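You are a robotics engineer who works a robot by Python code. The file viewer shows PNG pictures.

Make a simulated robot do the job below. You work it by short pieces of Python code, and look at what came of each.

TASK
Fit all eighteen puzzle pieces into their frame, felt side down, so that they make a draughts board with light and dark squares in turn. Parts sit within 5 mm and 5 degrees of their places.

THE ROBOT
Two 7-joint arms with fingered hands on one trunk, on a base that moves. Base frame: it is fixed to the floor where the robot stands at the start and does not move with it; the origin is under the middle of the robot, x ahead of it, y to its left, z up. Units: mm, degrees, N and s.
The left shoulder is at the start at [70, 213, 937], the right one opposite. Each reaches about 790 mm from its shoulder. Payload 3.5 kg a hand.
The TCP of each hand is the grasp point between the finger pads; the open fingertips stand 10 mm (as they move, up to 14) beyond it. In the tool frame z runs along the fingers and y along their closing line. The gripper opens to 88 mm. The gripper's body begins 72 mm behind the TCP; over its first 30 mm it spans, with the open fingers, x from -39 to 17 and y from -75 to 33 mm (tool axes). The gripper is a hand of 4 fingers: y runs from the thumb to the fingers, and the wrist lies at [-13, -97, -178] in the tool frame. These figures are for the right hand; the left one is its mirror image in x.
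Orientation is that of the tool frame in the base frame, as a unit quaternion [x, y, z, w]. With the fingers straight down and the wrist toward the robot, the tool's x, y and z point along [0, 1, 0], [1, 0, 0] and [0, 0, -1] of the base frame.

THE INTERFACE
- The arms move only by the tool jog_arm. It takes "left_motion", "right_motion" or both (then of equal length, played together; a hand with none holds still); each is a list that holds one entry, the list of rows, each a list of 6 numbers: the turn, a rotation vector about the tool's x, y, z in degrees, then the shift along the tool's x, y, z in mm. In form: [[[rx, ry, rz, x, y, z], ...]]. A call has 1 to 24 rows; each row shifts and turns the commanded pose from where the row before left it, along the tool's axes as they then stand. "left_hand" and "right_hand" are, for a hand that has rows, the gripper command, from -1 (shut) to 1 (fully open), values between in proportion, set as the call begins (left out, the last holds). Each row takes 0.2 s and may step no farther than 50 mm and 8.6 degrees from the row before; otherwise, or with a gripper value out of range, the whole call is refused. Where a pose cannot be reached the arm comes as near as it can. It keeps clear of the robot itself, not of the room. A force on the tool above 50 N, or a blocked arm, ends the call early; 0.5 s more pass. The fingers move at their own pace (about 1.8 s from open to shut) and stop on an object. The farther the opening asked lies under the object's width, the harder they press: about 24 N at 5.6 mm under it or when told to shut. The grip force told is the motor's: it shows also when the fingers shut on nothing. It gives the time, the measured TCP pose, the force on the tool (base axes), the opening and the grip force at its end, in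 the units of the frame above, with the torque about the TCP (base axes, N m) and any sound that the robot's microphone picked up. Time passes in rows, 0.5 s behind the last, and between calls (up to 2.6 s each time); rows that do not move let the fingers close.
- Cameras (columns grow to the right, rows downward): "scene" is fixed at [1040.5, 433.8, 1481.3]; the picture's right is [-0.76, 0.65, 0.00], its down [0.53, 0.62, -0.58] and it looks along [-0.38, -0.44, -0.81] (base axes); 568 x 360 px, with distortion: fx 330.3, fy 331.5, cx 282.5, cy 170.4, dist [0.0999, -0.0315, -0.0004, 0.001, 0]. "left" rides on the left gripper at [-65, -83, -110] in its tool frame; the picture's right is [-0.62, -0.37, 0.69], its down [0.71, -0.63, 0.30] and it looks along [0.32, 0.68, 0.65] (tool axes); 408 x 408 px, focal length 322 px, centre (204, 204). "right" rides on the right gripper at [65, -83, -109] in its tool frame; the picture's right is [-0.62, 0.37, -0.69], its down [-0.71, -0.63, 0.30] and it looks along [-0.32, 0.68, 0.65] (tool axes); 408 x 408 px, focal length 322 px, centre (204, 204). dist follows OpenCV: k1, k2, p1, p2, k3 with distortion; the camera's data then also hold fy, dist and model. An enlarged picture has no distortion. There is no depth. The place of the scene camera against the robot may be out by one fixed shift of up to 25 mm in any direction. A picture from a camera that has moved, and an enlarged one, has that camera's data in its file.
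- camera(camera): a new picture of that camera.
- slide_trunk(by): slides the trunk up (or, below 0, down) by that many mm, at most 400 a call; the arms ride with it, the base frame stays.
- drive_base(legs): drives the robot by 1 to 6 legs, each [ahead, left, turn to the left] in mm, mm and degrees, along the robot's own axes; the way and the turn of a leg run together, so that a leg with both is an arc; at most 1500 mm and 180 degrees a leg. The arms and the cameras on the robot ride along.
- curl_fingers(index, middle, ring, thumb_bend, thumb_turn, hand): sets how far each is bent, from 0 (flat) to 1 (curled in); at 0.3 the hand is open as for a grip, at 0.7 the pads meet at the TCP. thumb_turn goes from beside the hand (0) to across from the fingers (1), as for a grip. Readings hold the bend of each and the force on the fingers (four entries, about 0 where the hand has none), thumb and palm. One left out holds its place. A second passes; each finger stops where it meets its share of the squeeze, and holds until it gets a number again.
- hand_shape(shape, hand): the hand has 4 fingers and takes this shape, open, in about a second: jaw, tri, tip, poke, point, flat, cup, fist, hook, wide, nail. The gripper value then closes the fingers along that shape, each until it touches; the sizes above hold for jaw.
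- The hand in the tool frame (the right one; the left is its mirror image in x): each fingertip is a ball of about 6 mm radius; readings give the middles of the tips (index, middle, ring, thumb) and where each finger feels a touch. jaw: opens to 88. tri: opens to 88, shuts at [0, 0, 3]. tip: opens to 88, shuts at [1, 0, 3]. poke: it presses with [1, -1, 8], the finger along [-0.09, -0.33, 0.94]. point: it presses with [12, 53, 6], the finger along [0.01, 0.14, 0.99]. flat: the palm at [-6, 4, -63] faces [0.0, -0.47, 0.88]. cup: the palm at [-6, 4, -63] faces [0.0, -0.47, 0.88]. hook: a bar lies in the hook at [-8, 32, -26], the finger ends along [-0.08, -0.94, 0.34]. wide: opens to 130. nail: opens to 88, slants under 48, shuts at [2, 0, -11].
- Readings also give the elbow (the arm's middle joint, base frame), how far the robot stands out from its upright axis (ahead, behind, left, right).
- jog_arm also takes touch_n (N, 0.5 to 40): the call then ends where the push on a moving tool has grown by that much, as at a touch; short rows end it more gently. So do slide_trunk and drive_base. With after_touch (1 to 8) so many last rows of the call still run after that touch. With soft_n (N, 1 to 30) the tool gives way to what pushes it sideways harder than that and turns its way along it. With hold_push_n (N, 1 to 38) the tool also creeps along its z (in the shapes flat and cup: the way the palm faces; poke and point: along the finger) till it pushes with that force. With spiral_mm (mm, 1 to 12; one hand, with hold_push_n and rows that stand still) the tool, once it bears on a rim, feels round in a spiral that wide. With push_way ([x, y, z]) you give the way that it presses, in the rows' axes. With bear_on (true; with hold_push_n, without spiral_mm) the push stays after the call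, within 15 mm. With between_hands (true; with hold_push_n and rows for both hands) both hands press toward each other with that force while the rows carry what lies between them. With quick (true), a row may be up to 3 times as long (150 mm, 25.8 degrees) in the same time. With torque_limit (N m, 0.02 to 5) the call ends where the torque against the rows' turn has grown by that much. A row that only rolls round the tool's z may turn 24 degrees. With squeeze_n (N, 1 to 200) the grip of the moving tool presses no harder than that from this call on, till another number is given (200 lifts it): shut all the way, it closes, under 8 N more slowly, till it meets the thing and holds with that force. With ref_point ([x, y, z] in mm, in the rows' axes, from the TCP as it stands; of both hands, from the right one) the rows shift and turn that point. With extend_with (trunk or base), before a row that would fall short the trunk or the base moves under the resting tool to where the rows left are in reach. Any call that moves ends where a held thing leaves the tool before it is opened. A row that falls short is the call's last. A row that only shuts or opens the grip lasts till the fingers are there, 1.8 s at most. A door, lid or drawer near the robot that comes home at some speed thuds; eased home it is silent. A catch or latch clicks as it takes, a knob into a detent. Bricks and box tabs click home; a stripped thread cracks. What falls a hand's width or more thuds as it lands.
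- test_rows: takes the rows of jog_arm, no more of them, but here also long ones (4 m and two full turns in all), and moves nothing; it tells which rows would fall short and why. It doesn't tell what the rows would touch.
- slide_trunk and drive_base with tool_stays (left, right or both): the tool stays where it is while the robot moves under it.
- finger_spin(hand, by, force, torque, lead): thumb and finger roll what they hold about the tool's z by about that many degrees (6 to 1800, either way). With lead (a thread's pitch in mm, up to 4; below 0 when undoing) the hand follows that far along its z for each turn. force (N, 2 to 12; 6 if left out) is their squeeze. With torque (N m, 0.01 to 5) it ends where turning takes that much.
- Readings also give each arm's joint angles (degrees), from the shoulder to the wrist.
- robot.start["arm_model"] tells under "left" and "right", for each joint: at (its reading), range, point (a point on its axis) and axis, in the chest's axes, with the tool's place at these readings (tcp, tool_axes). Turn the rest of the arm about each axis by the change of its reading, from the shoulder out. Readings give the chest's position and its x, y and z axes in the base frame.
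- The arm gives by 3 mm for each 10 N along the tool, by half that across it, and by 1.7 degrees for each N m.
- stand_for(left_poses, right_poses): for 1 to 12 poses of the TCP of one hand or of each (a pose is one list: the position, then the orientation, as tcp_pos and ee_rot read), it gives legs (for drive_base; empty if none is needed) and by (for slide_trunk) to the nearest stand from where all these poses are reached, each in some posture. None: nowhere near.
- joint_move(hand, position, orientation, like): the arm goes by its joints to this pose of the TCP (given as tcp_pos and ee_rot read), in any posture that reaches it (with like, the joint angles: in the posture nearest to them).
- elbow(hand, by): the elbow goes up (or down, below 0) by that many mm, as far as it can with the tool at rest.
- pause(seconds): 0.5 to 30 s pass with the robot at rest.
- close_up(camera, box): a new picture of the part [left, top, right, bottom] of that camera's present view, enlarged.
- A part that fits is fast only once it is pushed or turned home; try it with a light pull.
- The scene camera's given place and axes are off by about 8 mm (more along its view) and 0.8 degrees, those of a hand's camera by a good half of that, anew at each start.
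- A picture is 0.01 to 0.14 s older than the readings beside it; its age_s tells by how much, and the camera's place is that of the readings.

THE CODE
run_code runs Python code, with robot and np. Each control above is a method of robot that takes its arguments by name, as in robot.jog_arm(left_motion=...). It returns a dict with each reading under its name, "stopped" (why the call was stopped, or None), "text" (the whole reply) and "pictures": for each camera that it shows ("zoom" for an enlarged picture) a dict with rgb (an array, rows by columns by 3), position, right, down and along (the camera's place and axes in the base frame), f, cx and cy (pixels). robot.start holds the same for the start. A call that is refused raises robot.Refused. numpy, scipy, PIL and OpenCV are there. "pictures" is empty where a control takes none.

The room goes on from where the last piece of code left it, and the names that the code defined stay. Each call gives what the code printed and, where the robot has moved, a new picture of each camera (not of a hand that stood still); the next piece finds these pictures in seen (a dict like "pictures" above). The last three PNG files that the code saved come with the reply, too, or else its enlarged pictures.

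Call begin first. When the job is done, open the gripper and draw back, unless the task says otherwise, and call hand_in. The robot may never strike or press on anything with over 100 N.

Request:
begin()

```text
The code runs in /workdir/runs/start0.
clock: 0.0
left_tcp_pos: [456.1, 102.9, 901.3]
left_ee_rot: [0.707, 0.707, -0.001, 0.0]
left_ft_force: [-0.1, -0.9, 0.2]
left_moment: [0.01, -0.02, 0.02]
left_finger_gap: 87.7
left_grasp_force: 0.0
left_shape: jaw
left_bend: [0.3, 0.3, 0.3, 0.3, 0.97]
left_finger forces: [0.0, 0.0, 0.1, 0.1, 0.0, 0.0]
left_fingertips: [[-4.5, 49.0, 2.7], [9.3, 50.2, 3.3], [23.0, 49.8, 0.4], [-0.1, -50.5, 1.2]]
left_joint angles: [169.8, 9.8, 34.3, 121.2, 32.2, -16.9, 8.5]
left_elbow: [148.1, 247.7, 1221.6]
right_tcp_pos: [416.8, -314.4, 890.5]
right_ee_rot: [0.707, 0.707, -0.001, 0.0]
right_ft_force: [0.1, 0.9, 0.7]
right_moment: [0.01, 0.0, -0.02]
right_finger_gap: 87.5
right_grasp_force: 0.0
right_shape: jaw
right_bend: [0.3, 0.3, 0.3, 0.3, 0.97]
right_finger forces: [0.1, 0.0, 0.0, 0.0, 0.0, 0.0]
right_fingertips: [[5.6, 49.5, 1.8], [-9.2, 50.1, 2.3], [-23.1, 49.8, 0.4], [-0.6, -49.8, 0.5]]
right_joint angles: [169.8, -13.0, -44.4, 128.7, -40.1, -14.7, -15.0]
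right_elbow: [140.3, -166.6, 1221.2]
trunk travel left (down, up): [-500.0, 340.0]
robot x, y, heading: [2.3, 1.5, -0.1]
stands out: [521.0, 265.0, 315.0, 371.0]
chest position: [1.8, -0.2, 936.9]
chest axes: [[1.0, 0.0, -0.0021], [0.0, 1.0, 0.0003], [0.0021, -0.0003, 1.0]]
at 0 s; pictures: scene, right, left
```

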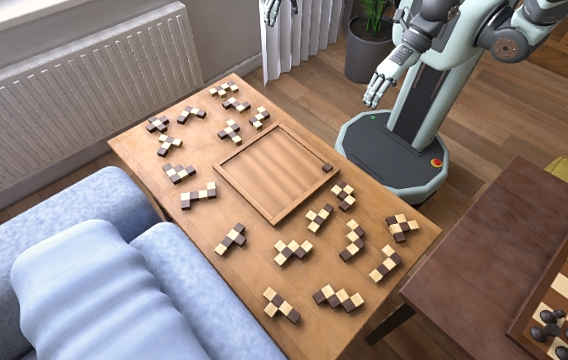

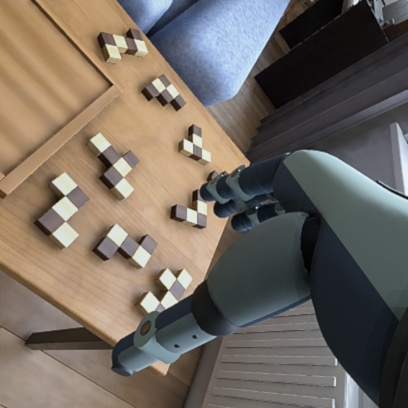

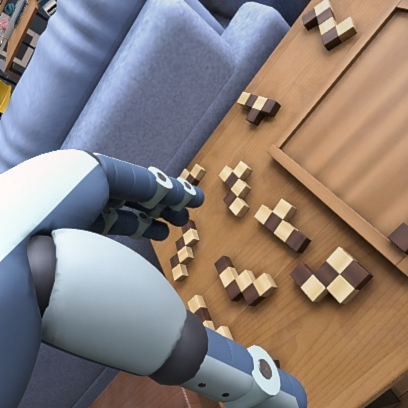

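```python
import numpy as np, cv2, json
from PIL import Image
print(robot.start.keys())
for k,v in robot.start['pictures'].items():
    print(k,{a:(b if a!='rgb' else b.shape) for a,b in v.items()})
print(robot.start['arm_model'])
r=robot.close_up(camera='scene',box=[130,60,300,230]); Image.fromarray(r['pictures']['zoom']['rgb']).save('a.png')
print({a:(b if a!='rgb' else b.shape) for a,b in r['pictures']['zoom'].items()})
r=robot.close_up(camera='scene',box=[200,110,370,250]); Image.fromarray(r['pictures']['zoom']['rgb']).save('b.png')
r=robot.close_up(camera='scene',box=[240,170,430,340]); Image.fromarray(r['pictures']['zoom']['rgb']).save('c.png')
print(r['text'])
```

```text
dict_keys(['stopped', 'text', 'clock', 'left_tcp_pos', 'left_ee_rot', 'left_ft_force', 'left_moment', 'left_finger_gap', 'left_grasp_force', 'left_shape', 'left_bend', 'left_finger forces', 'left_fingertips', 'left_joint angles', 'left_elbow', 'right_tcp_pos', 'right_ee_rot', 'right_ft_force', 'right_moment', 'right_finger_gap', 'right_grasp_force', 'right_shape', 'right_bend', 'right_finger forces', 'right_fingertips', 'right_joint angles', 'right_elbow', 'trunk travel left (down, up)', 'robot x, y, heading', 'stands out', 'chest position', 'chest axes', 'pictures', 'arm_model'])
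scene {'position': array([1040.5,  433.8, 1481.3]), 'right': array([-0.763 ,  0.6464,  0.    ]), 'down': array([ 0.5261,  0.621 , -0.5811]), 'along': array([-0.3756, -0.4433, -0.8139]), 'f': 330.3, 'cx': 282.5, 'cy': 170.4, 'fy': 331.5, 'dist': array([ 0.0999, -0.0315, -0.0004,  0.001 ,  0.    ]), 'model': 'radial', 'age_s': 0.097, 'rgb': (360, 568, 3)}
right {'position': array([ 334.7, -248.5,  999.4]), 'right': array([ 0.3685, -0.6195,  0.6932]), 'down': array([-0.6309, -0.7143, -0.303 ]), 'along': array([ 0.6828, -0.3256, -0.654 ]), 'f': 322.0, 'cx': 204.0, 'cy': 204.0, 'age_s': 0.035, 'rgb': (408, 408, 3)}
left {'position': array([ 375.1,   37.7, 1012.1]), 'right': array([-0.3682, -0.62  , -0.6928]), 'down': array([-0.6301,  0.7143, -0.3046]), 'along': array([ 0.6838,  0.3244, -0.6536]), 'f': 322.0, 'cx': 204.0, 'cy': 204.0, 'age_s': 0.022, 'rgb': (408, 408, 3)}
{'left': {'at': [169.78, 9.82, 34.27, 121.18, 32.17, -16.93, 8.49], 'range': [[-66.0, 170.0], [-23.0, 147.0], [-147.0, 147.0], [2.0, 144.0], [-84.0, 84.0], [-115.0, 115.0], [-172.0, 172.0]], 'point': [[68.1, 145.7, 0.3], [68.1, 213.2, 0.2], [83.3, 228.3, 86.1], [143.0, 247.5, 285.0], [297.4, 118.7, 187.5], [355.8, 115.5, 145.0], [389.0, 115.5, 101.1]], 'axis': [[0.0, -1.0, 0.0003], [-0.9845, 0.0001, 0.1753], [-0.1727, -0.1709, -0.97], [0.5297, 0.8142, -0.2378], [0.5778, -0.1411, 0.8039], [-0.1177, -0.9891, -0.089], [-0.6044, 0.0003, 0.7967]], 'slides': [False, False, False, False, False, False, False], 'tcp': [453.2, 102.9, -32.5], 'tool_axes': [[0.0001, 1.0, -0.0003], [1.0, -0.0001, 0.0032], [0.0032, -0.0003, -1.0]]}, 'right': {'at': [169.78, -13.0, -44.35, 128.68, -40.08, -14.74, -14.99], 'range': [[-66.0, 170.0], [-23.0, 147.0], [-147.0, 147.0], [2.0, 144.0], [-84.0, 84.0], [-115.0, 115.0], [-172.0, 172.0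]], 'point': [[68.1, -145.1, 0.3], [68.1, -212.6, 0.4], [83.2, -192.7, 85.3], [139.6, -165.8, 284.3], [259.6, -322.1, 178.7], [316.0, -326.9, 133.8], [349.2, -326.9, 89.9]], 'axis': [[0.0, -1.0, 0.0003], [0.9845, -0.0001, -0.1754], [0.1709, 0.2253, 0.9592], [0.66, 0.6966, -0.2812], [-0.5906, 0.2498, -0.7673], [-0.206, -0.966, -0.156], [0.6043, -0.0002, -0.7968]], 'slides': [False, False, False, False, False, False, False], 'tcp': [413.4, -314.3, -43.8], 'tool_axes': [[0.0, 1.0, -0.0003], [1.0, 0.0, 0.0031], [0.0031, -0.0003, -1.0]]}}
{'position': array([1040.5,  433.8, 1481.3]), 'right': array([-0.763 ,  0.6464,  0.    ]), 'down': array([ 0.5261,  0.621 , -0.5811]), 'along': array([-0.3756, -0.4433, -0.8139]), 'f': 702.7, 'cx': 424.6, 'cy': 231.4, 'age_s': 0.097, 'rgb': (357, 568, 3)}
2.16 times; it has an f, cx and cy of its own
at 0 s; pictures: a.png, b.png, c.png
```

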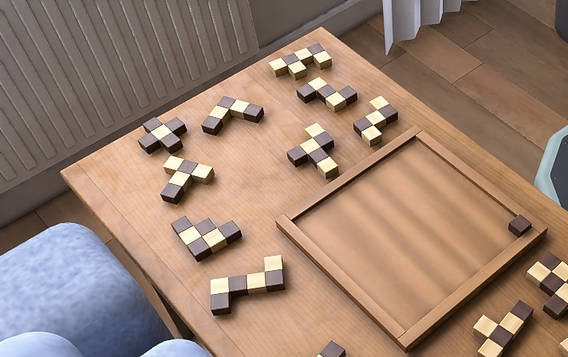

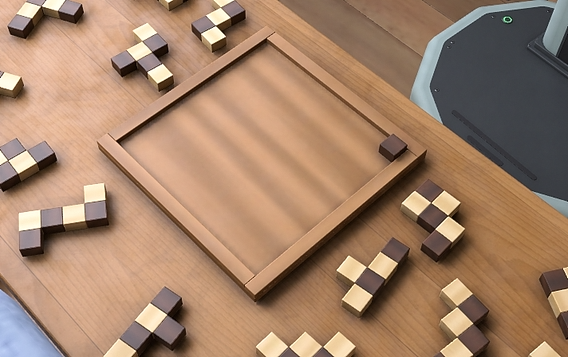

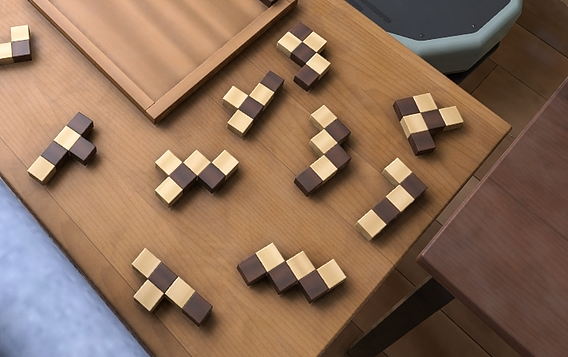

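```python
import time, os
print(os.getcwd(), os.listdir('.'))
from scipy.spatial.transform import Rotation as Rot
def ray(cam,u,v):
    if 'dist' in cam and cam['dist'] is not None:
        K=np.array([[cam['f'],0,cam['cx']],[0,cam.get('fy',cam['f']),cam['cy']],[0,0,1]])
        x,y=cv2.undistortPoints(np.array([[[u,v]]],float),K,np.array(cam['dist']))[0,0]
    else:
        x=(u-cam['cx'])/cam['f'];y=(v-cam['cy'])/cam.get('fy',cam['f'])
    d=x*np.array(cam['right'])+y*np.array(cam['down'])+np.array(cam['along'])
    return np.array(cam['position'],float),d/np.linalg.norm(d)
def tri(rays):
    A=np.zeros((3,3));b=np.zeros(3)
    for o,d in rays:
        M=np.eye(3)-np.outer(d,d);A+=M;b+=M@o
    p=np.linalg.solve(A,b)
    return p,[np.linalg.norm(np.cross(p-o,d)) for o,d in rays]
def onz(cam,u,v,z):
    o,d=ray(cam,u,v);return o+d*(z-o[2])/d[2]
P=robot.start['pictures']
print(tri([ray(P['scene'],212.5,167),ray(P['right'],122,89)]))
print(tri([ray(P['scene'],274,223),ray(P['left'],270,150)]))
t=time.time()
r=robot.close_up(camera='scene',box=[300,145,360,200]); Image.fromarray(r['pictures']['zoom']['rgb']).save('a.png'); print(r['text'])
r=robot.close_up(camera='left',box=[280,200,408,328]); Image.fromarray(r['pictures']['zoom']['rgb']).save('b.png'); print(r['text'])
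r=robot.close_up(camera='right',box=[0,120,160,280]); Image.fromarray(r['pictures']['zoom']['rgb']).save('c.png'); print(r['text'])
print(time.time()-t)
```

```text
/workdir/runs/start0 ['now.json', '.link', '.new', 'a.png', '.mark', 'c.png', '.shown', 'printed.txt', 'pics', 'b.png']
(array([ 797.07386049, -203.62375838,  594.06651785]), [np.float64(5.6938415341606525), np.float64(5.693841534160483)])
(array([774.01067512,  80.78250527, 596.29272052]), [np.float64(0.24874402729284364), np.float64(0.24874402729290387)])
6.53 times; it has an f, cx and cy of its own
3.19 times; it has an f, cx and cy of its own
2.55 times; it has an f, cx and cy of its own
1.5615973472595215
at 0 s; pictures: a.png, b.png, c.png
```

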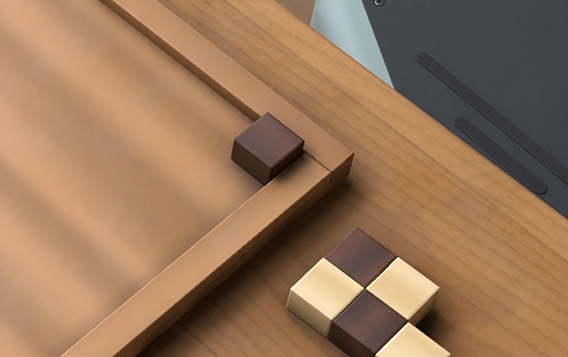

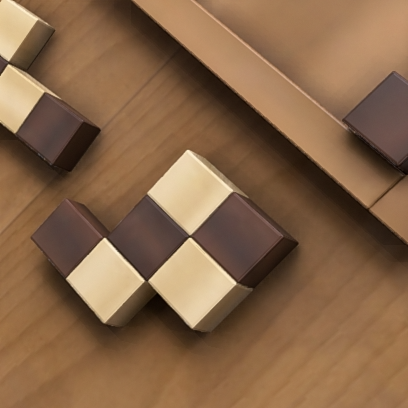

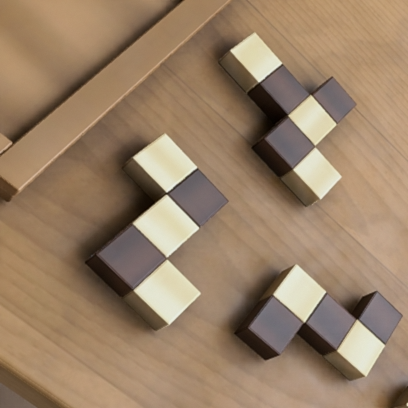

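```python
def proj(cam,X):
    X=np.asarray(X,float)
    d=X-np.array(cam['position'],float)
    x=d@np.array(cam['right']);y=d@np.array(cam['down']);z=d@np.array(cam['along'])
    x=x/z;y=y/z
    if cam.get('dist') is not None:
        k1,k2,p1,p2,k3=cam['dist'];r2=x*x+y*y;s=1+k1*r2+k2*r2*r2+k3*r2**3
        x,y=x*s+2*p1*x*y+p2*(r2+2*x*x),y*s+p1*(r2+2*y*y)+2*p2*x*y
    return np.stack([cam['f']*x+cam['cx'],cam.get('fy',cam['f'])*y+cam['cy']],-1),z
def ortho(cams,xr,yr,z,res):
    # picture: up = +x, left = +y
    xs=np.arange(xr[1],xr[0],-res);ys=np.arange(yr[1],yr[0],-res)
    X,Y=np.meshgrid(xs,ys,indexing='ij');Pn=np.stack([X,Y,np.full_like(X,z)],-1)
    out=np.zeros(X.shape+(3,),np.uint8);best=np.full(X.shape,-1.0)
    for c in cams:
        uv,dep=proj(c,Pn);h,w=c['rgb'].shape[:2]
        m=np.minimum(np.minimum(uv[...,0],w-1-uv[...,0]),np.minimum(uv[...,1],h-1-uv[...,1]));m[dep<=0]=-1
        im=cv2.remap(c['rgb'],uv[...,0].astype(np.float32),uv[...,1].astype(np.float32),cv2.INTER_LINEAR)
        s=(m>best)&(m>=0);out[s]=im[s];best[s]=m[s]
    return out
def grid(im,xr,yr,res,step=100):
    im=im.copy()
    for x in range(int(np.ceil(xr[0]/step))*step,int(xr[1]),step):
        r=int((xr[1]-x)/res);cv2.line(im,(0,r),(12,r),(0,255,0),1);cv2.putText(im,str(x),(14,r+4),0,0.4,(0,255,0),1)
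    for y in range(int(np.ceil(yr[0]/step))*step,int(yr[1]),step):
        c=int((yr[1]-y)/res);cv2.line(im,(c,0),(c,12),(0,255,0),1);cv2.putText(im,str(y),(c-14,24),0,0.4,(0,255,0),1)
    return im
def save(im,n): Image.fromarray(im).save(n)
def scene_tiles():
    cs=[]
    for l,t in [(120,65),(200,65),(120,130),(200,130),(280,130),(180,195),(260,195),(340,180),(250,260),(330,250)]:
        cs.append(robot.close_up(camera='scene',box=[l,t,l+114,t+72])['pictures']['zoom'])
    return cs
sc0=scene_tiles()
xr=(400,1000);yr=(-620,520)
im=ortho([P['scene']],xr,yr,600,0.75);im2=ortho(sc0,xr,yr,600,0.75);m=im2.sum(-1)>0;im[m]=im2[m]
save(grid(im,xr,yr,0.75),'a.png')
```

```text
at 0 s; pictures: a.png
```

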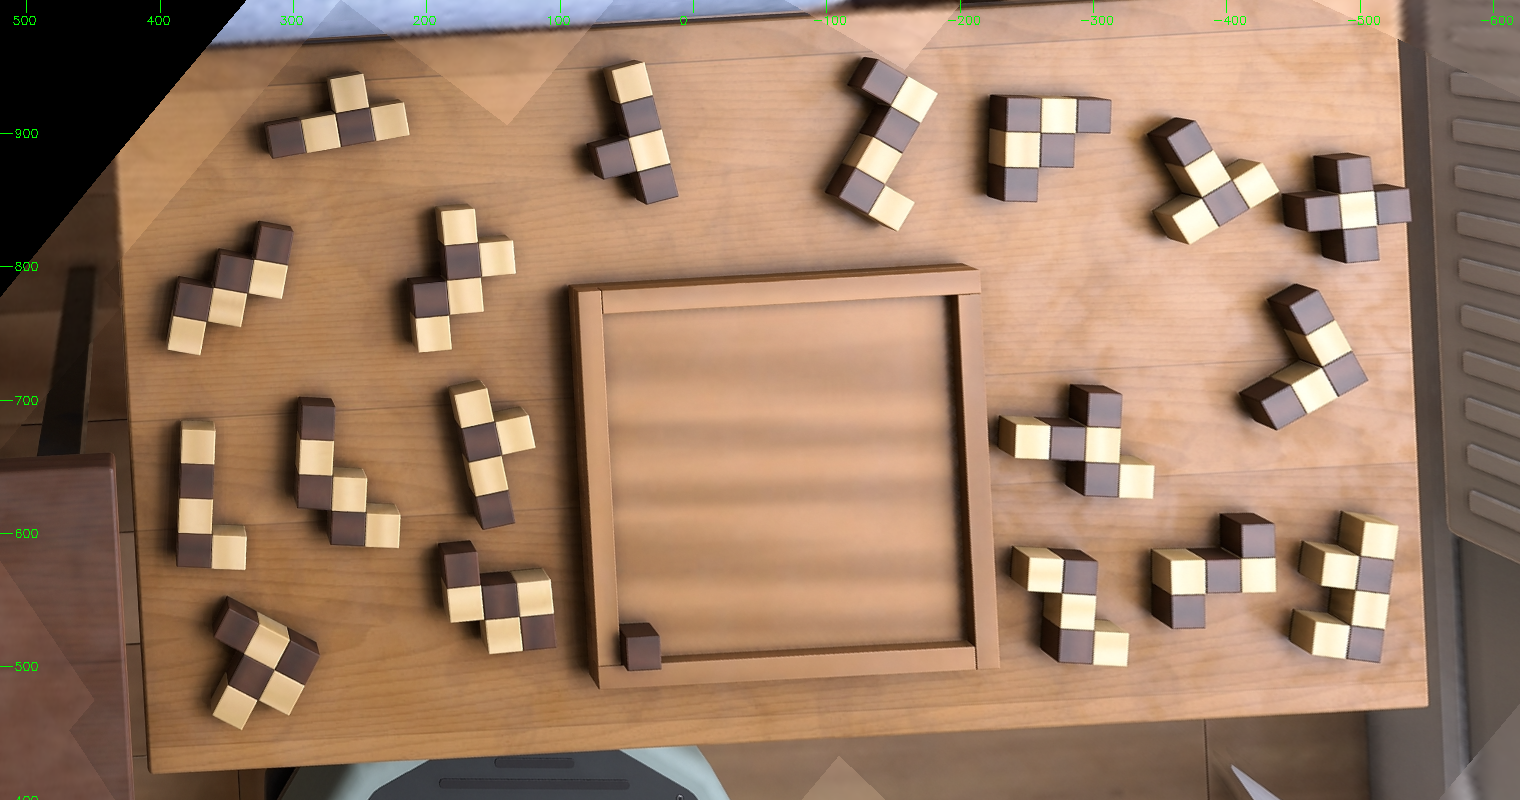

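```python
import shutil, subprocess
print(shutil.which('gcc'),shutil.which('cc'),shutil.which('g++'),os.cpu_count())
try:
    import numba; print('numba')
except Exception as e: print(e)
SH={'A':['..L.','DLDL'],'B':['.L','.D','DL','.D'],'C':['DL.','.D.','.L.','.DL'],'D':['DLD','LD.','D..'],
'E':['.D.','.L.','LDL'],'F':['.D.','DLD','.D.'],'G':['..D','..L','DLD'],'H':['..D.','LDL.','..DL'],
'I':['LD.','.L.','.DL'],'J':['..D','LDL','D..'],'K':['.L','LD','.L','LD'],'L':['..D','.DL','DL.','L..'],
'M':['.L.','.DL','DL.','L..'],'N':['L.','D.','L.','DL'],'O':['D..','L..','DL.','.DL'],'P':['L.','DL','L.','D.'],
'Q':['D..','LDL','.LD'],'R':['DLD','.DL','.L.']}
# cell coords: i = along +x (up in picture), j = along +y (left in picture)
CELLS={n:[(-r,-c,ch=='D') for r,row in enumerate(s) for c,ch in enumerate(row) if ch!='.'] for n,s in SH.items()}
def rotc(i,j,k):
    for _ in range(k%4): i,j=-j,i
    return i,j
# board: i 0..9 (near..far), j 0..9 (right..left); corner block at (0,9) dark
PL=[]
for n,cs in CELLS.items():
    seen_=set()
    for k in range(4):
        rc=[rotc(i,j,k)+(d,) for i,j,d in cs]
        for a in range(-5,15):
            for b in range(-5,15):
                q=[(i+a,j+b,d) for i,j,d in rc]
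                if all(0<=i<10 and 0<=j<10 and (i,j)!=(0,9) and d==((i+j)%2==1) for i,j,d in q):
                    key=frozenset(q)
                    if key in seen_: continue
                    seen_.add(key);PL.append((n,k,a,b,[(i,j) for i,j,d in q]))
print(len(PL))
```

```text
None None None 2
No module named 'numba'
1971
at 0 s; pictures: none, as the robot has not moved
```

```python
names=list(SH)
src='''
import pickle,random,time,sys
def solve(PL,names,tmax,seed,nodecap=200000,out=None):
    rnd=random.Random(seed)
    items={}
    for n in names: items[n]=len(items)
    for i in range(10):
        for j in range(10):
            if (i,j)!=(0,9): items[(i,j)]=len(items)
    NI=len(items)
    sols=set();t0=time.time();tot=0
    while time.time()-t0<tmax:
        perm=list(range(len(PL)));rnd.shuffle(perm)
        its=[[items[PL[p][0]]]+[items[c] for c in PL[p][4]] for p in perm]
        col=[0]*NI
        for p,l in enumerate(its):
            for x in l: col[x]|=1<<p
        full=(1<<len(its))-1
        keep=[]
        for l in its:
            m=0
            for x in l: m|=col[x]
            keep.append(full&~m)
        sets=[set(l) for l in its]
        cnt=[0]
        def rec(av,rem,path):
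            cnt[0]+=1
            if not rem:
                s=tuple(sorted(perm[p] for p in path))
                if s not in sols:
                    sols.add(s)
                    if out:
                        with open(out,'a') as f: f.write(repr(s)+'\\n')
                return
            best=9999;bm=0
            for x in rem:
                m=av&col[x]
                if not m: return
                c=m.bit_count()
                if c<best: best=c;bm=m
            while bm and cnt[0]<nodecap:
                p=bm.bit_length()-1;bm^=1<<p
                s=sets[p]
                path.append(p)
                rec(av&keep[p],[x for x in rem if x not in s],path)
                path.pop()
        rec(full,list(range(NI)),[])
        tot+=cnt[0]
    return sols,tot
'''
exec(src)
sols,tot=solve(PL,names,60,1)
print(len(sols),tot)
def show(s):
    g=[['#']*10 for _ in range(10)]
    for p in s:
        for i,j in PL[p][4]: g[9-i][9-j]=PL[p][0]
    print('\n'.join(' '.join(r) for r in g));print({PL[p][0]:PL[p][1] for p in s})
for s in list(sols)[:2]: show(s)
```

```text
1 3600000
N G G G I D D D M P
N G I I I D D M M P
N G I K K D M M P P
N N J K C C O M F P
J J J K K C O F F F
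J Q Q K H C O O F B
Q Q H H H C C O O B
Q Q R E H H L L B B
R R R E E E A L L B
# R R E A A A A L L
{'A': 0, 'B': 0, 'C': 0, 'D': 0, 'E': 3, 'F': 0, 'G': 2, 'H': 0, 'I': 1, 'J': 0, 'K': 2, 'L': 1, 'M': 2, 'N': 0, 'O': 0, 'P': 2, 'Q': 3, 'R': 3}
at 0 s; pictures: none, as the robot has not moved
```

```python
SOLS=set(sols)
S=dict(robot.start)
AM=robot.start['arm_model']
def upd(r):
    for k,v in r.items():
        if k!='pictures': S[k]=v
    return r
def pose(h,r=None):
    r=r or S
    return np.array(r[h+'_tcp_pos'],float),Rot.from_quat(r[h+'_ee_rot']).as_matrix()
def Rz(a): return Rot.from_euler('z',a,degrees=True).as_matrix()
R0=np.array([[0,1,0],[1,0,0],[0,0,-1.]]).T
def Rdown(yaw): return Rz(yaw)@R0    # yaw = heading of tool y (thumb -> fingers)
def fk_chest(h,q,all_=False):
    m=AM[h];R=np.eye(3);t=np.zeros(3);ax=[];pts=[]
    for i in range(7):
        a=np.array(m['axis'][i]);a=a/np.linalg.norm(a);p=np.array(m['point'][i])
        ax.append(R@a);pts.append(R@p+t)
        Ri=Rot.from_rotvec(a*np.radians(q[i]-m['at'][i])).as_matrix()
        t=R@(p-Ri@p)+t;R=R@Ri
    p=R@np.array(m['tcp'])+t;Rt=R@np.array(m['tool_axes']).T
    return (p,Rt,np.array(ax),np.array(pts)) if all_ else (p,Rt)
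def chest(): return np.array(S['chest position'],float),np.array(S['chest axes'],float).T
def fk(h,q):
    c,C=chest();p,R=fk_chest(h,q);return c+C@p,C@R
def ik(h,p,R,q0,ch=None,marg=3,it=80):
    c,C=chest() if ch is None else (np.array(ch,float),np.eye(3))
    p=C.T@(np.array(p)-c);R=C.T@R
    rg=np.array(AM[h]['range']);lo=rg[:,0]+marg;hi=rg[:,1]-marg;q=np.clip(np.array(q0,float),lo,hi)
    for _ in range(it):
        pp,RR,ax,pts=fk_chest(h,q,True)
        e=np.r_[(p-pp)/200,Rot.from_matrix(R@RR.T).as_rotvec()]
        if np.linalg.norm(e)<1e-3: return q,True
        J=np.vstack([np.cross(ax,pp-pts).T/200,ax.T])
        free=np.ones(7,bool)
        for _2 in range(3):
            Jf=J*free;dq=np.degrees(Jf.T@np.linalg.solve(Jf@Jf.T+2e-3*np.eye(6),e))
            bad=((q<=lo+1e-6)&(dq<0))|((q>=hi-1e-6)&(dq>0))
            if not (bad&free).any(): break
            free&=~bad
        s=max(1,np.abs(dq).max()/20);q=np.clip(q+dq/s,lo,hi)
    return q,False
def mkrows(p0,R0_,p1,R1,mm=40,deg=8,nmin=1):
    rv=Rot.from_matrix(R0_.T@R1).as_rotvec()
    n=int(max(nmin,np.ceil(np.linalg.norm(p1-p0)/mm),np.ceil(np.degrees(np.linalg.norm(rv))/deg)))
    rows=[];R=R0_.copy();dR=Rot.from_rotvec(rv/n).as_matrix()
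    for i in range(n):
        rows.append([float(x) for x in np.r_[np.degrees(rv/n),R.T@(p1-p0)/n]]);R=R@dR
    return rows
for h in('left','right'):
    print(fk(h,S[h+'_joint angles']),pose(h))
p,R=pose('right')
r=robot.test_rows(right_motion=[mkrows(p,R,np.array([640,-70,760.]),Rdown(0))]);print(r)
```

```text
(array([454.89729226, 102.64332367, 903.56456627]), array([[ 2.39343873e-04,  1.00000560e+00,  1.84623291e-03],
       [ 9.99999902e-01, -2.41992375e-04,  5.73084473e-04],
       [ 5.73206811e-04,  1.84606485e-03, -1.00000555e+00]])) (array([456.1, 102.9, 901.3]), array([[-1.00030109e-06,  9.99999000e-01, -1.41442574e-03],
       [ 9.99999000e-01, -1.00030109e-06, -1.41442574e-03],
       [-1.41442574e-03, -1.41442574e-03, -9.99997999e-01]]))
(array([ 415.08964576, -314.68806523,  892.31795695]), array([[ 6.36992737e-04,  1.00000468e+00,  2.06403155e-03],
       [ 9.99999886e-01, -6.38629503e-04,  3.57316742e-05],
       [ 3.70477172e-05,  2.06400834e-03, -1.00000497e+00]])) (array([ 416.8, -314.4,  890.5]), array([[-1.00030109e-06,  9.99999000e-01, -1.41442574e-03],
       [ 9.99999000e-01, -1.00030109e-06, -1.41442574e-03],
       [-1.41442574e-03, -1.41442574e-03, -9.99997999e-01]]))
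{'stopped': None, 'text': 'every row is in reach\nright fingertips at the last pose, as now bent (base frame): [[688.0, -65.0, 760.0], [689.0, -79.0, 759.0], [689.0, -93.0, 762.0], [589.0, -70.0, 761.0]]', 'every row is in reach': '', 'right fingertips at the last pose, as now bent (base frame)': [[688.0, -65.0, 760.0], [689.0, -79.0, 759.0], [689.0, -93.0, 762.0], [589.0, -70.0, 761.0]], 'pictures': {}}
at 0 s; pictures: scene
```

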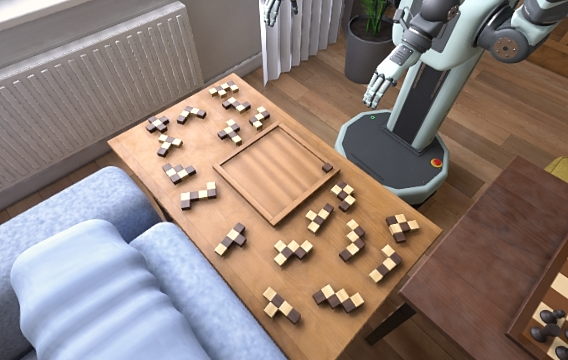

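```python
def px2w(c,r): return np.array([1000-0.75*r,520-0.75*c])
PIX={'A':[(348,93),(286,139),(320,133),(355,127),(390,121)],
'B':[(630,82),(641,116),(612,159),(649,150),(658,185)],
'C':[(880,80),(913,99),(895,127),(878,158),(860,189),(893,208)],
'D':[(1023,114),(1058,115),(1093,116),(1022,149),(1057,150),(1021,184)],
'E':[(1188,143),(1206,173),(1192,222),(1224,204),(1256,185)],
'F':[(1355,175),(1324,212),(1358,210),(1393,208),(1361,245)],
'G':[(1311,311),(1328,342),(1281,408),(1313,390),(1345,372)],
'H':[(1103,409),(1031,442),(1068,443),(1103,444),(1102,479),(1137,481)],
'I':[(1044,574),(1079,576),(1077,611),(1076,646),(1111,648)],
'J':[(1256,541),(1188,576),(1223,576),(1258,575),(1188,611)],
'K':[(1378,541),(1339,571),(1375,575),(1370,610),(1331,640),(1366,645)],
'L':[(274,246),(233,273),(268,280),(192,301),(227,307),(186,336)],
'M':[(458,226),(461,261),(497,258),(430,298),(465,295),(432,333)],
'N':[(198,446),(197,481),(195,516),(194,551),(229,552)],
'O':[(316,422),(315,457),(315,492),(349,493),(348,528),(383,529)],
'P':[(473,406),(481,441),(515,433),(488,475),(496,510)],
'Q':[(461,569),(465,604),(500,601),(535,597),(504,636),(538,632)],
'R':[(238,628),(268,646),(298,665),(250,676),(281,695),(232,706)]}
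def fit2(A,B):
    a=A-A.mean(0);b=B-B.mean(0);th=np.arctan2((a[:,0]*b[:,1]-a[:,1]*b[:,0]).sum(),(a*b).sum())
    R=Rz(np.degrees(th))[:2,:2];s=((a@R.T)*b).sum()/(a*a).sum()
    return th,s,B.mean(0),np.abs(s*a@R.T-b).max()
CEN={n:np.array([c[:2] for c in CELLS[n]],float).mean(0) for n in names}
PP={}
for n in names:
    A=np.array([c[:2] for c in CELLS[n]],float);B=np.array([px2w(*p) for p in PIX[n]])
    th,s,c,e=fit2(A,B);PP[n]=np.r_[c,np.degrees(th)];print(n,np.round(PP[n],1),round(s,2),round(e,1))
rng=np.random.default_rng(0)
def reach(h,p,yaw,ch,qs=None):
    rg=np.array(AM[h]['range'])
    for q0 in ([qs] if qs is not None else [])+[AM[h]['at']]+[rng.uniform(rg[:,0],rg[:,1]) for _ in range(2)]:
        q,ok=ik(h,p,Rdown(yaw),q0,ch,it=40)
        if ok: return q
    return None
t=time.time()
for ch in [(0,0,800),(150,0,800),(150,0,680)]:
    print(ch)
    for p in [(640,-70),(520,40),(770,40),(520,-190),(770,-190),(900,-140),(850,-500),(550,-500)]:
        s='';q=None
        for yaw in range(-180,180,20):
            q=reach('right',[p[0],p[1],600],yaw,ch,q);s+='#' if q is not None else '.'
        print(p,s[:9],s[9:])
print(time.time()-t)
```

```text
A [908.  265.2  10. ] 26.3 0.6
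B [896.2  41.5  14.5] 26.83 1.4
C [ 892.4 -144.9  -28.9] 26.49 1.4
D [ 896.5 -264.2   -1.6] 26.26 0.0
E [ 861.  -389.9   30.4] 26.96 0.8
F [ 842.5 -498.6    4.1] 26.13 0.5
G [ 726.6 -466.7   28.4] 26.86 1.0
H [ 662.8 -298.    -1.6] 26.61 0.6
I [ 541.8 -288.    -2.7] 26.4 0.3
J [ 568.2 -397.     0.8] 26.0 0.6
K [ 552.2 -499.9   -6.9] 26.21 0.6
L [782.1 347.5 -10.8] 26.24 0.5
M [791.1 177.1   4.7] 26.16 0.5
N [618.1 368.   -2.2] 26.23 0.3
O [634.9 266.8  -1.6] 26.21 0.6
P [660.2 152.   12.5] 26.55 0.3
Q [545.1 144.6   5.8] 26.42 0.4
R [498.  324.1 -31.2] 26.38 0.6
(0, 0, 800)
(640, -70) .......## #####....
(520, 40) ........# ########.
(770, 40) ......... .........
(520, -190) ###.##### #########
(770, -190) ......... .........
(900, -140) ......... .........
(850, -500) ......... .........
(550, -500) ..####### ####.....
(150, 0, 800)
(640, -70) ##....### #########
(520, 40) #.......# #########
(770, 40) ........# #####....
(520, -190) #######.. ...######
(770, -190) .....#### ######...
(900, -140) ......... #........
(850, -500) ......... .........
(550, -500) ######### #########
(150, 0, 680)
(640, -70) .#....### #########
(520, 40) #......## #########
(770, 40) ......... #####....
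(520, -190) ########. ..#######
(770, -190) ......### #####....
(900, -140) ......... .........
(850, -500) ......... .........
(550, -500) ######### #########
22.81819796562195
at 0 s; pictures: none, as the robot has not moved
```

```python
r=robot.close_up(camera='scene',box=[300,0,568,230]); save(r['pictures']['zoom']['rgb'],'a.png');zc=r['pictures']['zoom']
print({a:(b if a!='rgb' else b.shape) for a,b in zc.items()})
im=zc['rgb'].copy()
for X in [(0,0,0),(0,0,200),(0,0,400),(0,0,600),(0,0,800),(100,0,200),(100,0,400),(100,0,600),(200,0,200),(265,0,200),(0,200,200)]:
    uv,_=proj(zc,X);cv2.circle(im,tuple(int(x) for x in uv),2,(255,0,0),-1);cv2.putText(im,str(X),tuple(int(x) for x in uv),0,0.3,(255,255,0),1)
save(cv2.resize(im,None,fx=2,fy=2),'a.png')
r=robot.close_up(camera='right',box=[0,230,178,408]); save(r['pictures']['zoom']['rgb'],'b.png')
for n in 'ABCFKR':
    h='left' if PP[n][1]>0 else 'right'
    q=Rot.from_matrix(Rdown(0)).as_quat()
    print(n,robot.stand_for(**{h+'_poses':[[float(x) for x in [*PP[n][:2],600,*q]]]})['text'])
```

```text
{'position': array([1040.5,  433.8, 1481.3]), 'right': array([-0.763 ,  0.6464,  0.    ]), 'down': array([ 0.5261,  0.621 , -0.5811]), 'along': array([-0.3756, -0.4433, -0.8139]), 'f': 524.8, 'cx': 102.3, 'cy': 263.2, 'age_s': 0.097, 'rgb': (357, 568, 3)}
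A legs: [[300.0, 0.0, 0.0]]
by: 0.0
B legs: [[300.0, -75.0, 0.0]]
by: 0.0
C legs: [[300.0, 0.0, 0.0]]
by: 0.0
F legs: [[300.0, -75.0, 0.0]]
by: 0.0
K legs: [[75.0, 0.0, 0.0]]
by: 0.0
R legs: []
by: 0.0
at 0 s; pictures: scene, a.png, b.png
```

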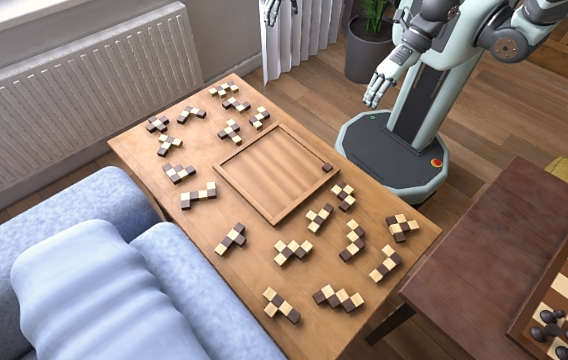

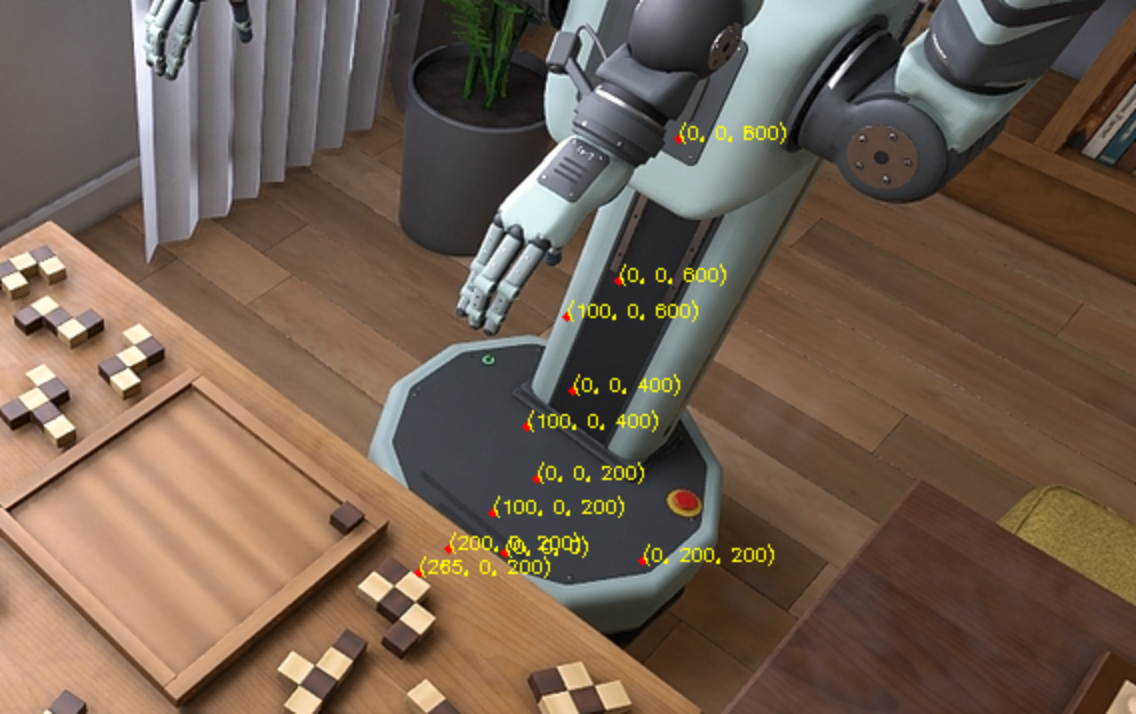

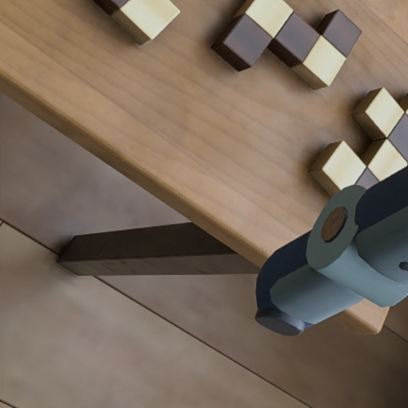

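```python
r=upd(robot.drive_base(legs=[[220,0,0]]));print(r['text'])
```

```text
clock: 1.9
left_tcp_pos: [672.4, 102.0, 904.2]
left_ee_rot: [0.708, 0.706, 0.0, 0.001]
left_ft_force: [0.1, -0.5, 0.6]
left_moment: [-0.01, 0.01, 0.0]
left_finger_gap: 87.7
left_grasp_force: 0.1
left_shape: jaw
left_bend: [0.3, 0.3, 0.3, 0.3, 0.97]
left_finger forces: [0.1, 0.0, 0.0, 0.1, 0.0, 0.0]
left_fingertips: [[-4.5, 49.0, 2.7], [9.3, 50.2, 3.3], [23.0, 49.8, 0.4], [-0.1, -50.5, 1.2]]
left_joint angles: [170.0, 9.9, 34.4, 121.4, 32.2, -17.1, 8.6]
left_elbow: [363.7, 245.7, 1220.7]
right_tcp_pos: [632.9, -315.2, 893.3]
right_ee_rot: [0.708, 0.706, 0.0, 0.001]
right_ft_force: [0.1, 0.4, 0.4]
right_moment: [0.0, 0.0, 0.0]
right_finger_gap: 87.5
right_grasp_force: 0.1
right_shape: jaw
right_bend: [0.3, 0.3, 0.3, 0.3, 0.97]
right_finger forces: [0.1, 0.0, 0.0, 0.0, 0.0, 0.1]
right_fingertips: [[5.6, 49.5, 1.8], [-9.2, 50.1, 2.3], [-23.1, 49.8, 0.4], [-0.6, -49.8, 0.5]]
right_joint angles: [170.0, -13.1, -44.5, 128.8, -40.1, -14.9, -15.1]
right_elbow: [360.6, -163.9, 1223.9]
trunk travel left (down, up): [-500.0, 340.0]
robot x, y, heading: [221.8, 1.0, -0.1]
stands out: [518.0, 265.0, 315.0, 371.0]
chest position: [218.6, -1.0, 935.9]
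chest axes: [[1.0, -0.0008, -0.0006], [0.0008, 1.0, 0.0002], [0.0006, -0.0002, 1.0]]
at 2 s; pictures: scene, right, left
```

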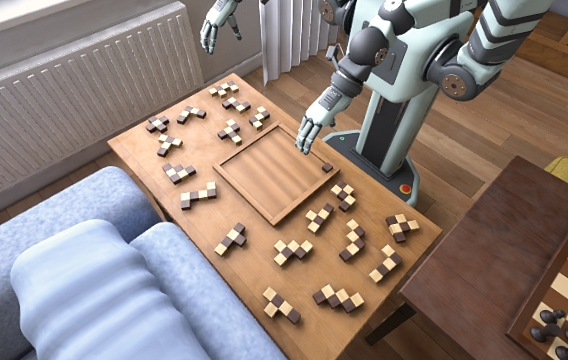

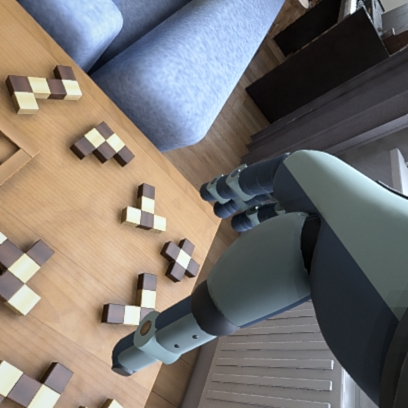

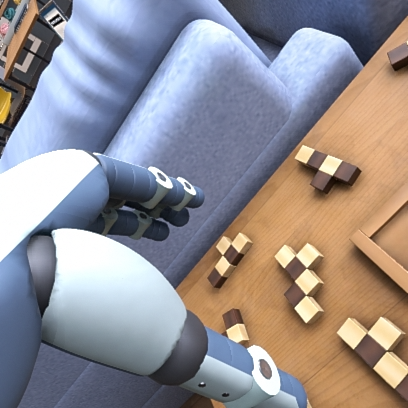

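```python
def brief(h,r=None):
    r=r or S;p,R=pose(h,r)
    yaw=np.degrees(np.arctan2(R[1,1],R[0,1]));tilt=np.degrees(np.arccos(np.clip(-R[2,2],-1,1)))
    return f"{h} p={np.round(p,1)} yaw={yaw:.1f} tilt={tilt:.1f} F={r[h+'_ft_force']} gap={r[h+'_finger_gap']} grip={r[h+'_grasp_force']} q={np.round(r[h+'_joint angles']).astype(int)} stop={r['stopped']}"
def jog(h,rows,grip=None,**kw):
    a={h+'_motion':[rows]}
    if grip is not None: a[h+'_hand']=float(grip)
    return upd(robot.jog_arm(**a,**kw))
def goto(h,p,R,mm=40,deg=8,check=True,**kw):
    p=np.array(p,float);p0,R0_=pose(h);rows=mkrows(p0,R0_,p,R,mm,deg)
    if check:
        t=robot.test_rows(**{h+'_motion':[mkrows(p0,R0_,p,R,max(mm,np.linalg.norm(p-p0)/23),max(deg,8))]})
        if 'every row is in reach' not in t['text']: raise RuntimeError(t['text'])
    for i in range(0,len(rows),24):
        r=jog(h,rows[i:i+24],**kw)
        if r['stopped']: print('STOP',r['stopped']);break
    return r
def camtool(h,c,r=None):
    p,R=pose(h,r);return R.T@(c['position']-p),R.T@np.array([c['right'],c['down'],c['along']]).T
for h in('left','right'): print(camtool(h,P[h],robot.start),camtool(h,seen[h]))
CT={h:camtool(h,P[h],robot.start) for h in('left','right')}
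def lookpose(h,target,dist,elev,az,roll=0,px=(130,170)):
    # pose of the TCP with which pixel px looks at target; az = heading of tool y
    t,Rc=CT[h];px=np.array(px,float)
    if h=='left': px[0]=408-px[0]
    d=Rc@np.array([(px[0]-204)/322,(px[1]-204)/322,1]);d/=np.linalg.norm(d)
    R=Rdown(az);dw=R@d;hd=np.array([dw[0],dw[1],0]);hd/=np.linalg.norm(hd)
    e0=np.degrees(np.arcsin(-dw[2]));axis=np.cross(hd,[0,0,-1])
    R=Rot.from_rotvec(axis*np.radians(elev-e0)).as_matrix()@R;dw=R@d
    R=Rot.from_rotvec(dw*np.radians(roll)).as_matrix()@R
    return np.array(target)-dw*dist-R@t,R
r=goto('left',[620,260,900],Rdown(0));print(brief('left'))
p,R=lookpose('right',[600,-40,590],330,70,20);print(p,R[:,2])
r=goto('right',p,R);print(brief('right'));print(r['text']);print(camtool('right',r['pictures']['right']))
```

```text
(array([ -65.35657213,  -81.15657213, -110.59298929]), array([[-0.6190191 ,  0.71473075,  0.32532346],
       [-0.3672191 , -0.62966925,  0.68472346],
       [ 0.69419635,  0.3044803 ,  0.65217267]])) (array([ -65.18497111,  -81.66266354, -108.52381732]), array([[-0.61876316,  0.71515176,  0.32516056],
       [-0.36873071, -0.62985502,  0.68376052],
       [ 0.69375306,  0.30309837,  0.65331054]]))
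(array([  65.74598524,  -82.25401476, -108.87686844]), array([[-0.62048023, -0.71387008, -0.32467532],
       [ 0.36751977, -0.63047008,  0.68372468],
       [-0.69284359,  0.30490208,  0.65349346]])) (array([  65.5143707 ,  -82.93480801, -106.91021866]), array([[-0.62034041, -0.71465128, -0.32304115],
       [ 0.36883485, -0.62941175,  0.68389367],
       [-0.69210278,  0.30511849,  0.65412626]]))
left p=[621.4 260.7 900.2] yaw=-0.2 tilt=0.1 F=[0.3, 0.2, 1.1] gap=87.7 grip=0.1 q=[171  57  46 133  70 -12 -21] stop=None
[ 545.06007352 -103.43028767  765.76169754] [-0.34911018 -0.06719971 -0.93466907]
Traceback (most recent call last):
  File "code10", line 35, in <module>
    r=goto('right',p,R);print(brief('right'));print(r['text']);print(camtool('right',r['pictures']['right']))
  File "code10", line 14, in goto
    if 'every row is in reach' not in t['text']: raise RuntimeError(t['text'])
                                                 ^^^^^^^^^^^^^^^^^^^^^^^^^^^^^
RuntimeError: right hand would fall short: row 2, 3, 4, 5, 6, 7 (row 2: the arm would meet the robot's body; short by 3.0 mm and 0.0 degrees; another posture of the arm reaches the last pose; with extend_with the robot looks for a place from which the rows are in reach)
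right fingertips at the last pose, as now bent (base frame): [[585.0, -84.0, 747.0], [590.0, -97.0, 745.0], [595.0, -110.0, 747.0], [500.0, -121.0, 783.0]]
at 4 s; pictures: scene, left
```

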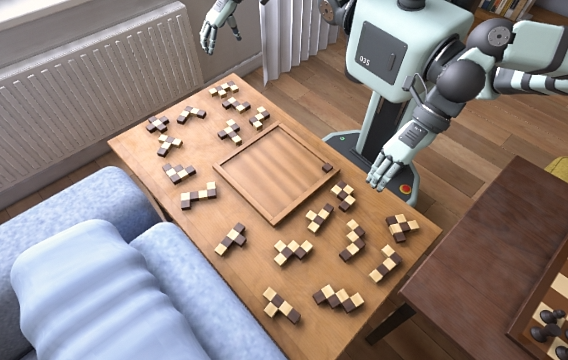

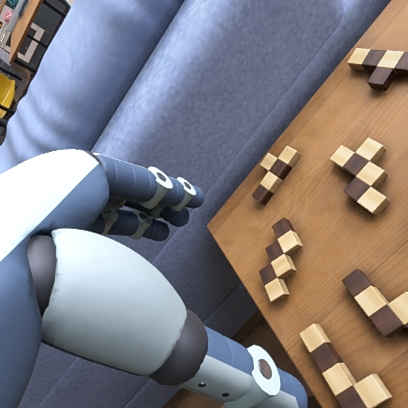

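```python
r=upd(robot.elbow(hand='right',by=-100));print(brief('right'),S['right_elbow'],S['left_elbow'])
p,R=lookpose('right',[600,-40,590],300,65,20);print(p,R[:,2])
r=goto('right',p,R);print(brief('right'));print(r['text']);print(camtool('right',r['pictures']['right']))
```

```text
right p=[ 635.2 -313.5  892.2] yaw=-0.2 tilt=0.2 F=[-0.1, 0.3, -0.4] gap=87.5 grip=0.1 q=[162 -20 -55 128 -54 -13 -13] stop=None [396.1, -138.7, 1205.5] [337.8, 445.9, 1112.4]
[ 542.71396657 -103.88188635  732.15666999] [-0.26778841 -0.0515462  -0.96209789]
Traceback (most recent call last):
  File "code11", line 4, in <module>
    r=goto('right',p,R);print(brief('right'));print(r['text']);print(camtool('right',r['pictures']['right']))
  File "code10", line 14, in goto
    if 'every row is in reach' not in t['text']: raise RuntimeError(t['text'])
                                                 ^^^^^^^^^^^^^^^^^^^^^^^^^^^^^
RuntimeError: right hand would fall short: row 3, 4, 7 (row 3: the arm would meet the robot's body; short by 21.0 mm and 2.0 degrees; the last pose is in reach with the trunk moved by 50.0 mm; with extend_with the robot looks for a place from which the rows are in reach)
right fingertips at the last pose, as now bent (base frame): [[583.0, -84.0, 718.0], [588.0, -97.0, 716.0], [594.0, -110.0, 718.0], [496.0, -122.0, 745.0]]
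at 5 s; pictures: scene
```

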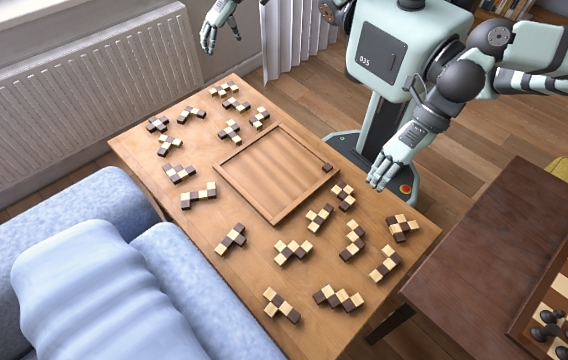

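```python
def fkf(h,q):
    # fast FK in chest frame
    m=AM[h]
    if '_a' not in m:
        a=np.array(m['axis'],float);m['_a']=a/np.linalg.norm(a,axis=1)[:,None];m['_p']=np.array(m['point'],float)
        m['_K']=np.array([[[0,-z,y],[z,0,-x],[-y,x,0]] for x,y,z in m['_a']]);m['_K2']=m['_K']@m['_K'];m['_at']=np.array(m['at'])
        m['_t']=np.array(m['tcp']);u,_,vt=np.linalg.svd(np.array(m['tool_axes']).T);m['_R']=u@vt
    th=np.radians(np.asarray(q)-m['_at']);Ri=np.eye(3)+np.sin(th)[:,None,None]*m['_K']+(1-np.cos(th))[:,None,None]*m['_K2']
    ti=m['_p']-np.einsum('ijk,ik->ij',Ri,m['_p'])
    R=np.eye(3);t=np.zeros(3);ax=np.empty((7,3));pts=np.empty((7,3))
    for i in range(7):
        ax[i]=R@m['_a'][i];pts[i]=R@m['_p'][i]+t;t=R@ti[i]+t;R=R@Ri[i]
    return R@m['_t']+t,R@m['_R'],ax,pts
def logR(R):
    c=np.clip((np.trace(R)-1)/2,-1,1);a=np.arccos(c);v=np.array([R[2,1]-R[1,2],R[0,2]-R[2,0],R[1,0]-R[0,1]])
    if a<1e-6: return v/2
    if a>3.1: return Rot.from_matrix(R).as_rotvec()
    return v*a/(2*np.sin(a))
RG=np.array(AM['right']['range']);RG2=RG.copy();RG2[1,0]=5
def qcost(q):
    m=np.minimum(q-RG2[:,0],RG2[:,1]-q);return np.exp(-m/12).sum()
def ik2(h,p,R,q0,ch=None,it=60,opt=True):
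    c,C=chest() if ch is None else (np.array(ch,float),np.eye(3))
    p=C.T@(np.array(p)-c);R=C.T@R;lo=RG[:,0]+1;hi=RG[:,1]-1;q=np.clip(np.array(q0,float),lo,hi)
    for k in range(it):
        pp,RR,ax,pts=fkf(h,q);e=np.r_[(p-pp)/200,logR(R@RR.T)];d=pp-pts
        J=np.empty((6,7));J[0]=(ax[:,1]*d[:,2]-ax[:,2]*d[:,1])/200;J[1]=(ax[:,2]*d[:,0]-ax[:,0]*d[:,2])/200;J[2]=(ax[:,0]*d[:,1]-ax[:,1]*d[:,0])/200;J[3:]=ax.T
        Ji=J.T@np.linalg.inv(J@J.T+1e-3*np.eye(6));dq=np.degrees(Ji@e)
        n=0
        if opt and k<it-8:
            g=np.exp(-(q-RG2[:,0])/12)-np.exp(-(RG2[:,1]-q)/12);nq=(np.eye(7)-Ji@J)@g*12;n=np.abs(nq).max();dq=dq+nq/max(1,n/5)
        if np.linalg.norm(e)<2e-3 and n<0.15: return q,True
        q=np.clip(q+dq/max(1,np.abs(dq).max()/20),lo,hi)
    return q,np.linalg.norm(e)<4e-3
SEEDS={'right':[[130,50,-45,110,-50,-12,20],[90,60,-20,90,-30,-30,-90],[90,60,-60,90,30,30,100],[60,40,0,80,0,-60,0]]}
SEEDS['left']=[[a,b,-c,d,-e,f,-g] for a,b,c,d,e,f,g in SEEDS['right']]
def bestq(h,p,R,ch=None,seeds=None):
    out=[]
    for s in (seeds or SEEDS[h]):
        q,ok=ik2(h,p,R,s,ch)
        if ok: out.append((qcost(q),q))
    return min(out,key=lambda x:x[0]) if out else (99,None)
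def jmove(h,p,R,q=None):
    if q is None: c,q=bestq(h,p,R)
    if q is None: raise RuntimeError('no ik')
    return upd(robot.joint_move(hand=h,position=[float(x) for x in p],orientation=[float(x) for x in Rot.from_matrix(R).as_quat()],like=[float(x) for x in q]))
p,R=lookpose('right',[620,-60,590],340,62,20);c,q=bestq('right',p,R);print(p,c,q,chest()[0]+fkf('right',q)[3][3])
r=jmove('right',p,R,q);print(brief('right'),S['right_elbow'],S['chest position'])
```

```text
Traceback (most recent call last):
  File "code12", line 48, in <module>
    p,R=lookpose('right',[620,-60,590],340,62,20);c,q=bestq('right',p,R);print(p,c,q,chest()[0]+fkf('right',q)[3][3])
                                                                                                ~~~^^^^^^^^^^^
  File "code12", line 9, in fkf
    th=np.radians(np.asarray(q)-m['_at']);Ri=np.eye(3)+np.sin(th)[:,None,None]*m['_K']+(1-np.cos(th))[:,None,None]*m['_K2']
                  ~~~~~~~~~~~~~^~~~~~~~~
TypeError: unsupported operand type(s) for -: 'NoneType' and 'float'
at 5 s; pictures: none, as the robot has not moved
```

```python
print(p,chest()[0])
for s in SEEDS['right']+[S['right_joint angles']]:
    print(ik2('right',p,R,s),ik2('right',p,R,s,opt=False))
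print(fkf('right',S['right_joint angles'])[0]+chest()[0],pose('right')[0])
for pp in [(560,-100,760),(620,-100,760),(680,-100,760),(560,-100,650),(640,-70,600),(520,-190,600),(520,40,600)]:
    print(pp,bestq('right',pp,Rdown(20)))
```

```text
[ 537.05978486 -128.82002214  763.70372947] [2.204e+02 6.000e-01 9.370e+02]
(array([144.92395154,  38.70151663,  54.85804781, 143.        ,
        52.51785681,   1.19524045,  -3.07809135]), np.False_) (array([169.        , -22.        ,  -3.4382742 , 143.        ,
       -30.63212921,   2.82393068,  -9.67059363]), np.False_)
(array([144.88880954,  38.72070742,  54.90306677, 143.        ,
        52.55839281,   1.19289817,  -3.07526036]), np.False_) (array([169.        , -22.        ,  -3.43827414, 143.        ,
       -30.63212914,   2.82393069,  -9.67059362]), np.False_)
(array([117.33635332, -22.        , -42.16191433, 143.        ,
        83.        , 114.        , 141.46170884]), np.False_) (array([116.9637126 , -22.        , -42.20441382, 143.        ,
        83.        , 114.        , 141.42343857]), np.False_)
(array([143.66179663,  39.3678615 ,  56.46910491, 143.        ,
        53.95343252,   1.11102886,  -2.97829115]), np.False_) (array([169.        ,   5.32652757,  15.82407598, 143.        ,
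         3.22764663,   2.79124948,  -6.86650074]), np.False_)
(array([144.62268434,  38.86483119,  55.24367876, 143.        ,
        52.86429058,   1.17515602,  -3.05392074]), np.False_) (array([169.        , -22.        ,  -3.43827418, 143.        ,
       -30.63212919,   2.82393069,  -9.67059363]), np.False_)
[ 633.31224492 -313.7052397   893.53878577] [ 635.2 -313.5  892.2]
(560, -100, 760) (99, None)
(620, -100, 760) (np.float64(0.9433437931182592), array([135.918775  ,  32.28493443,  54.22131859, 140.05247553,
        50.54984667,  18.14238096,  -8.90601638]))
(680, -100, 760) (np.float64(0.41926488254579825), array([131.77930736,  32.1191629 ,  52.43903491, 126.38413003,
        46.11206845,  14.04872816, -21.05619969]))
(560, -100, 650) (99, None)
(640, -70, 600) (np.float64(0.3682712816211403), array([ 96.03168796,  28.72587408,  58.52527573, 123.4634372 ,
        46.39191758,  44.93239208, -27.45976242]))
(520, -190, 600) (99, None)
(520, 40, 600) (np.float64(0.8786386009103001), array([  40.99111851,   20.26227898,   85.37050002,  130.3626684 ,
        -21.53647584,   98.35372794, -122.44474152]))
at 5 s; pictures: none, as the robot has not moved
```

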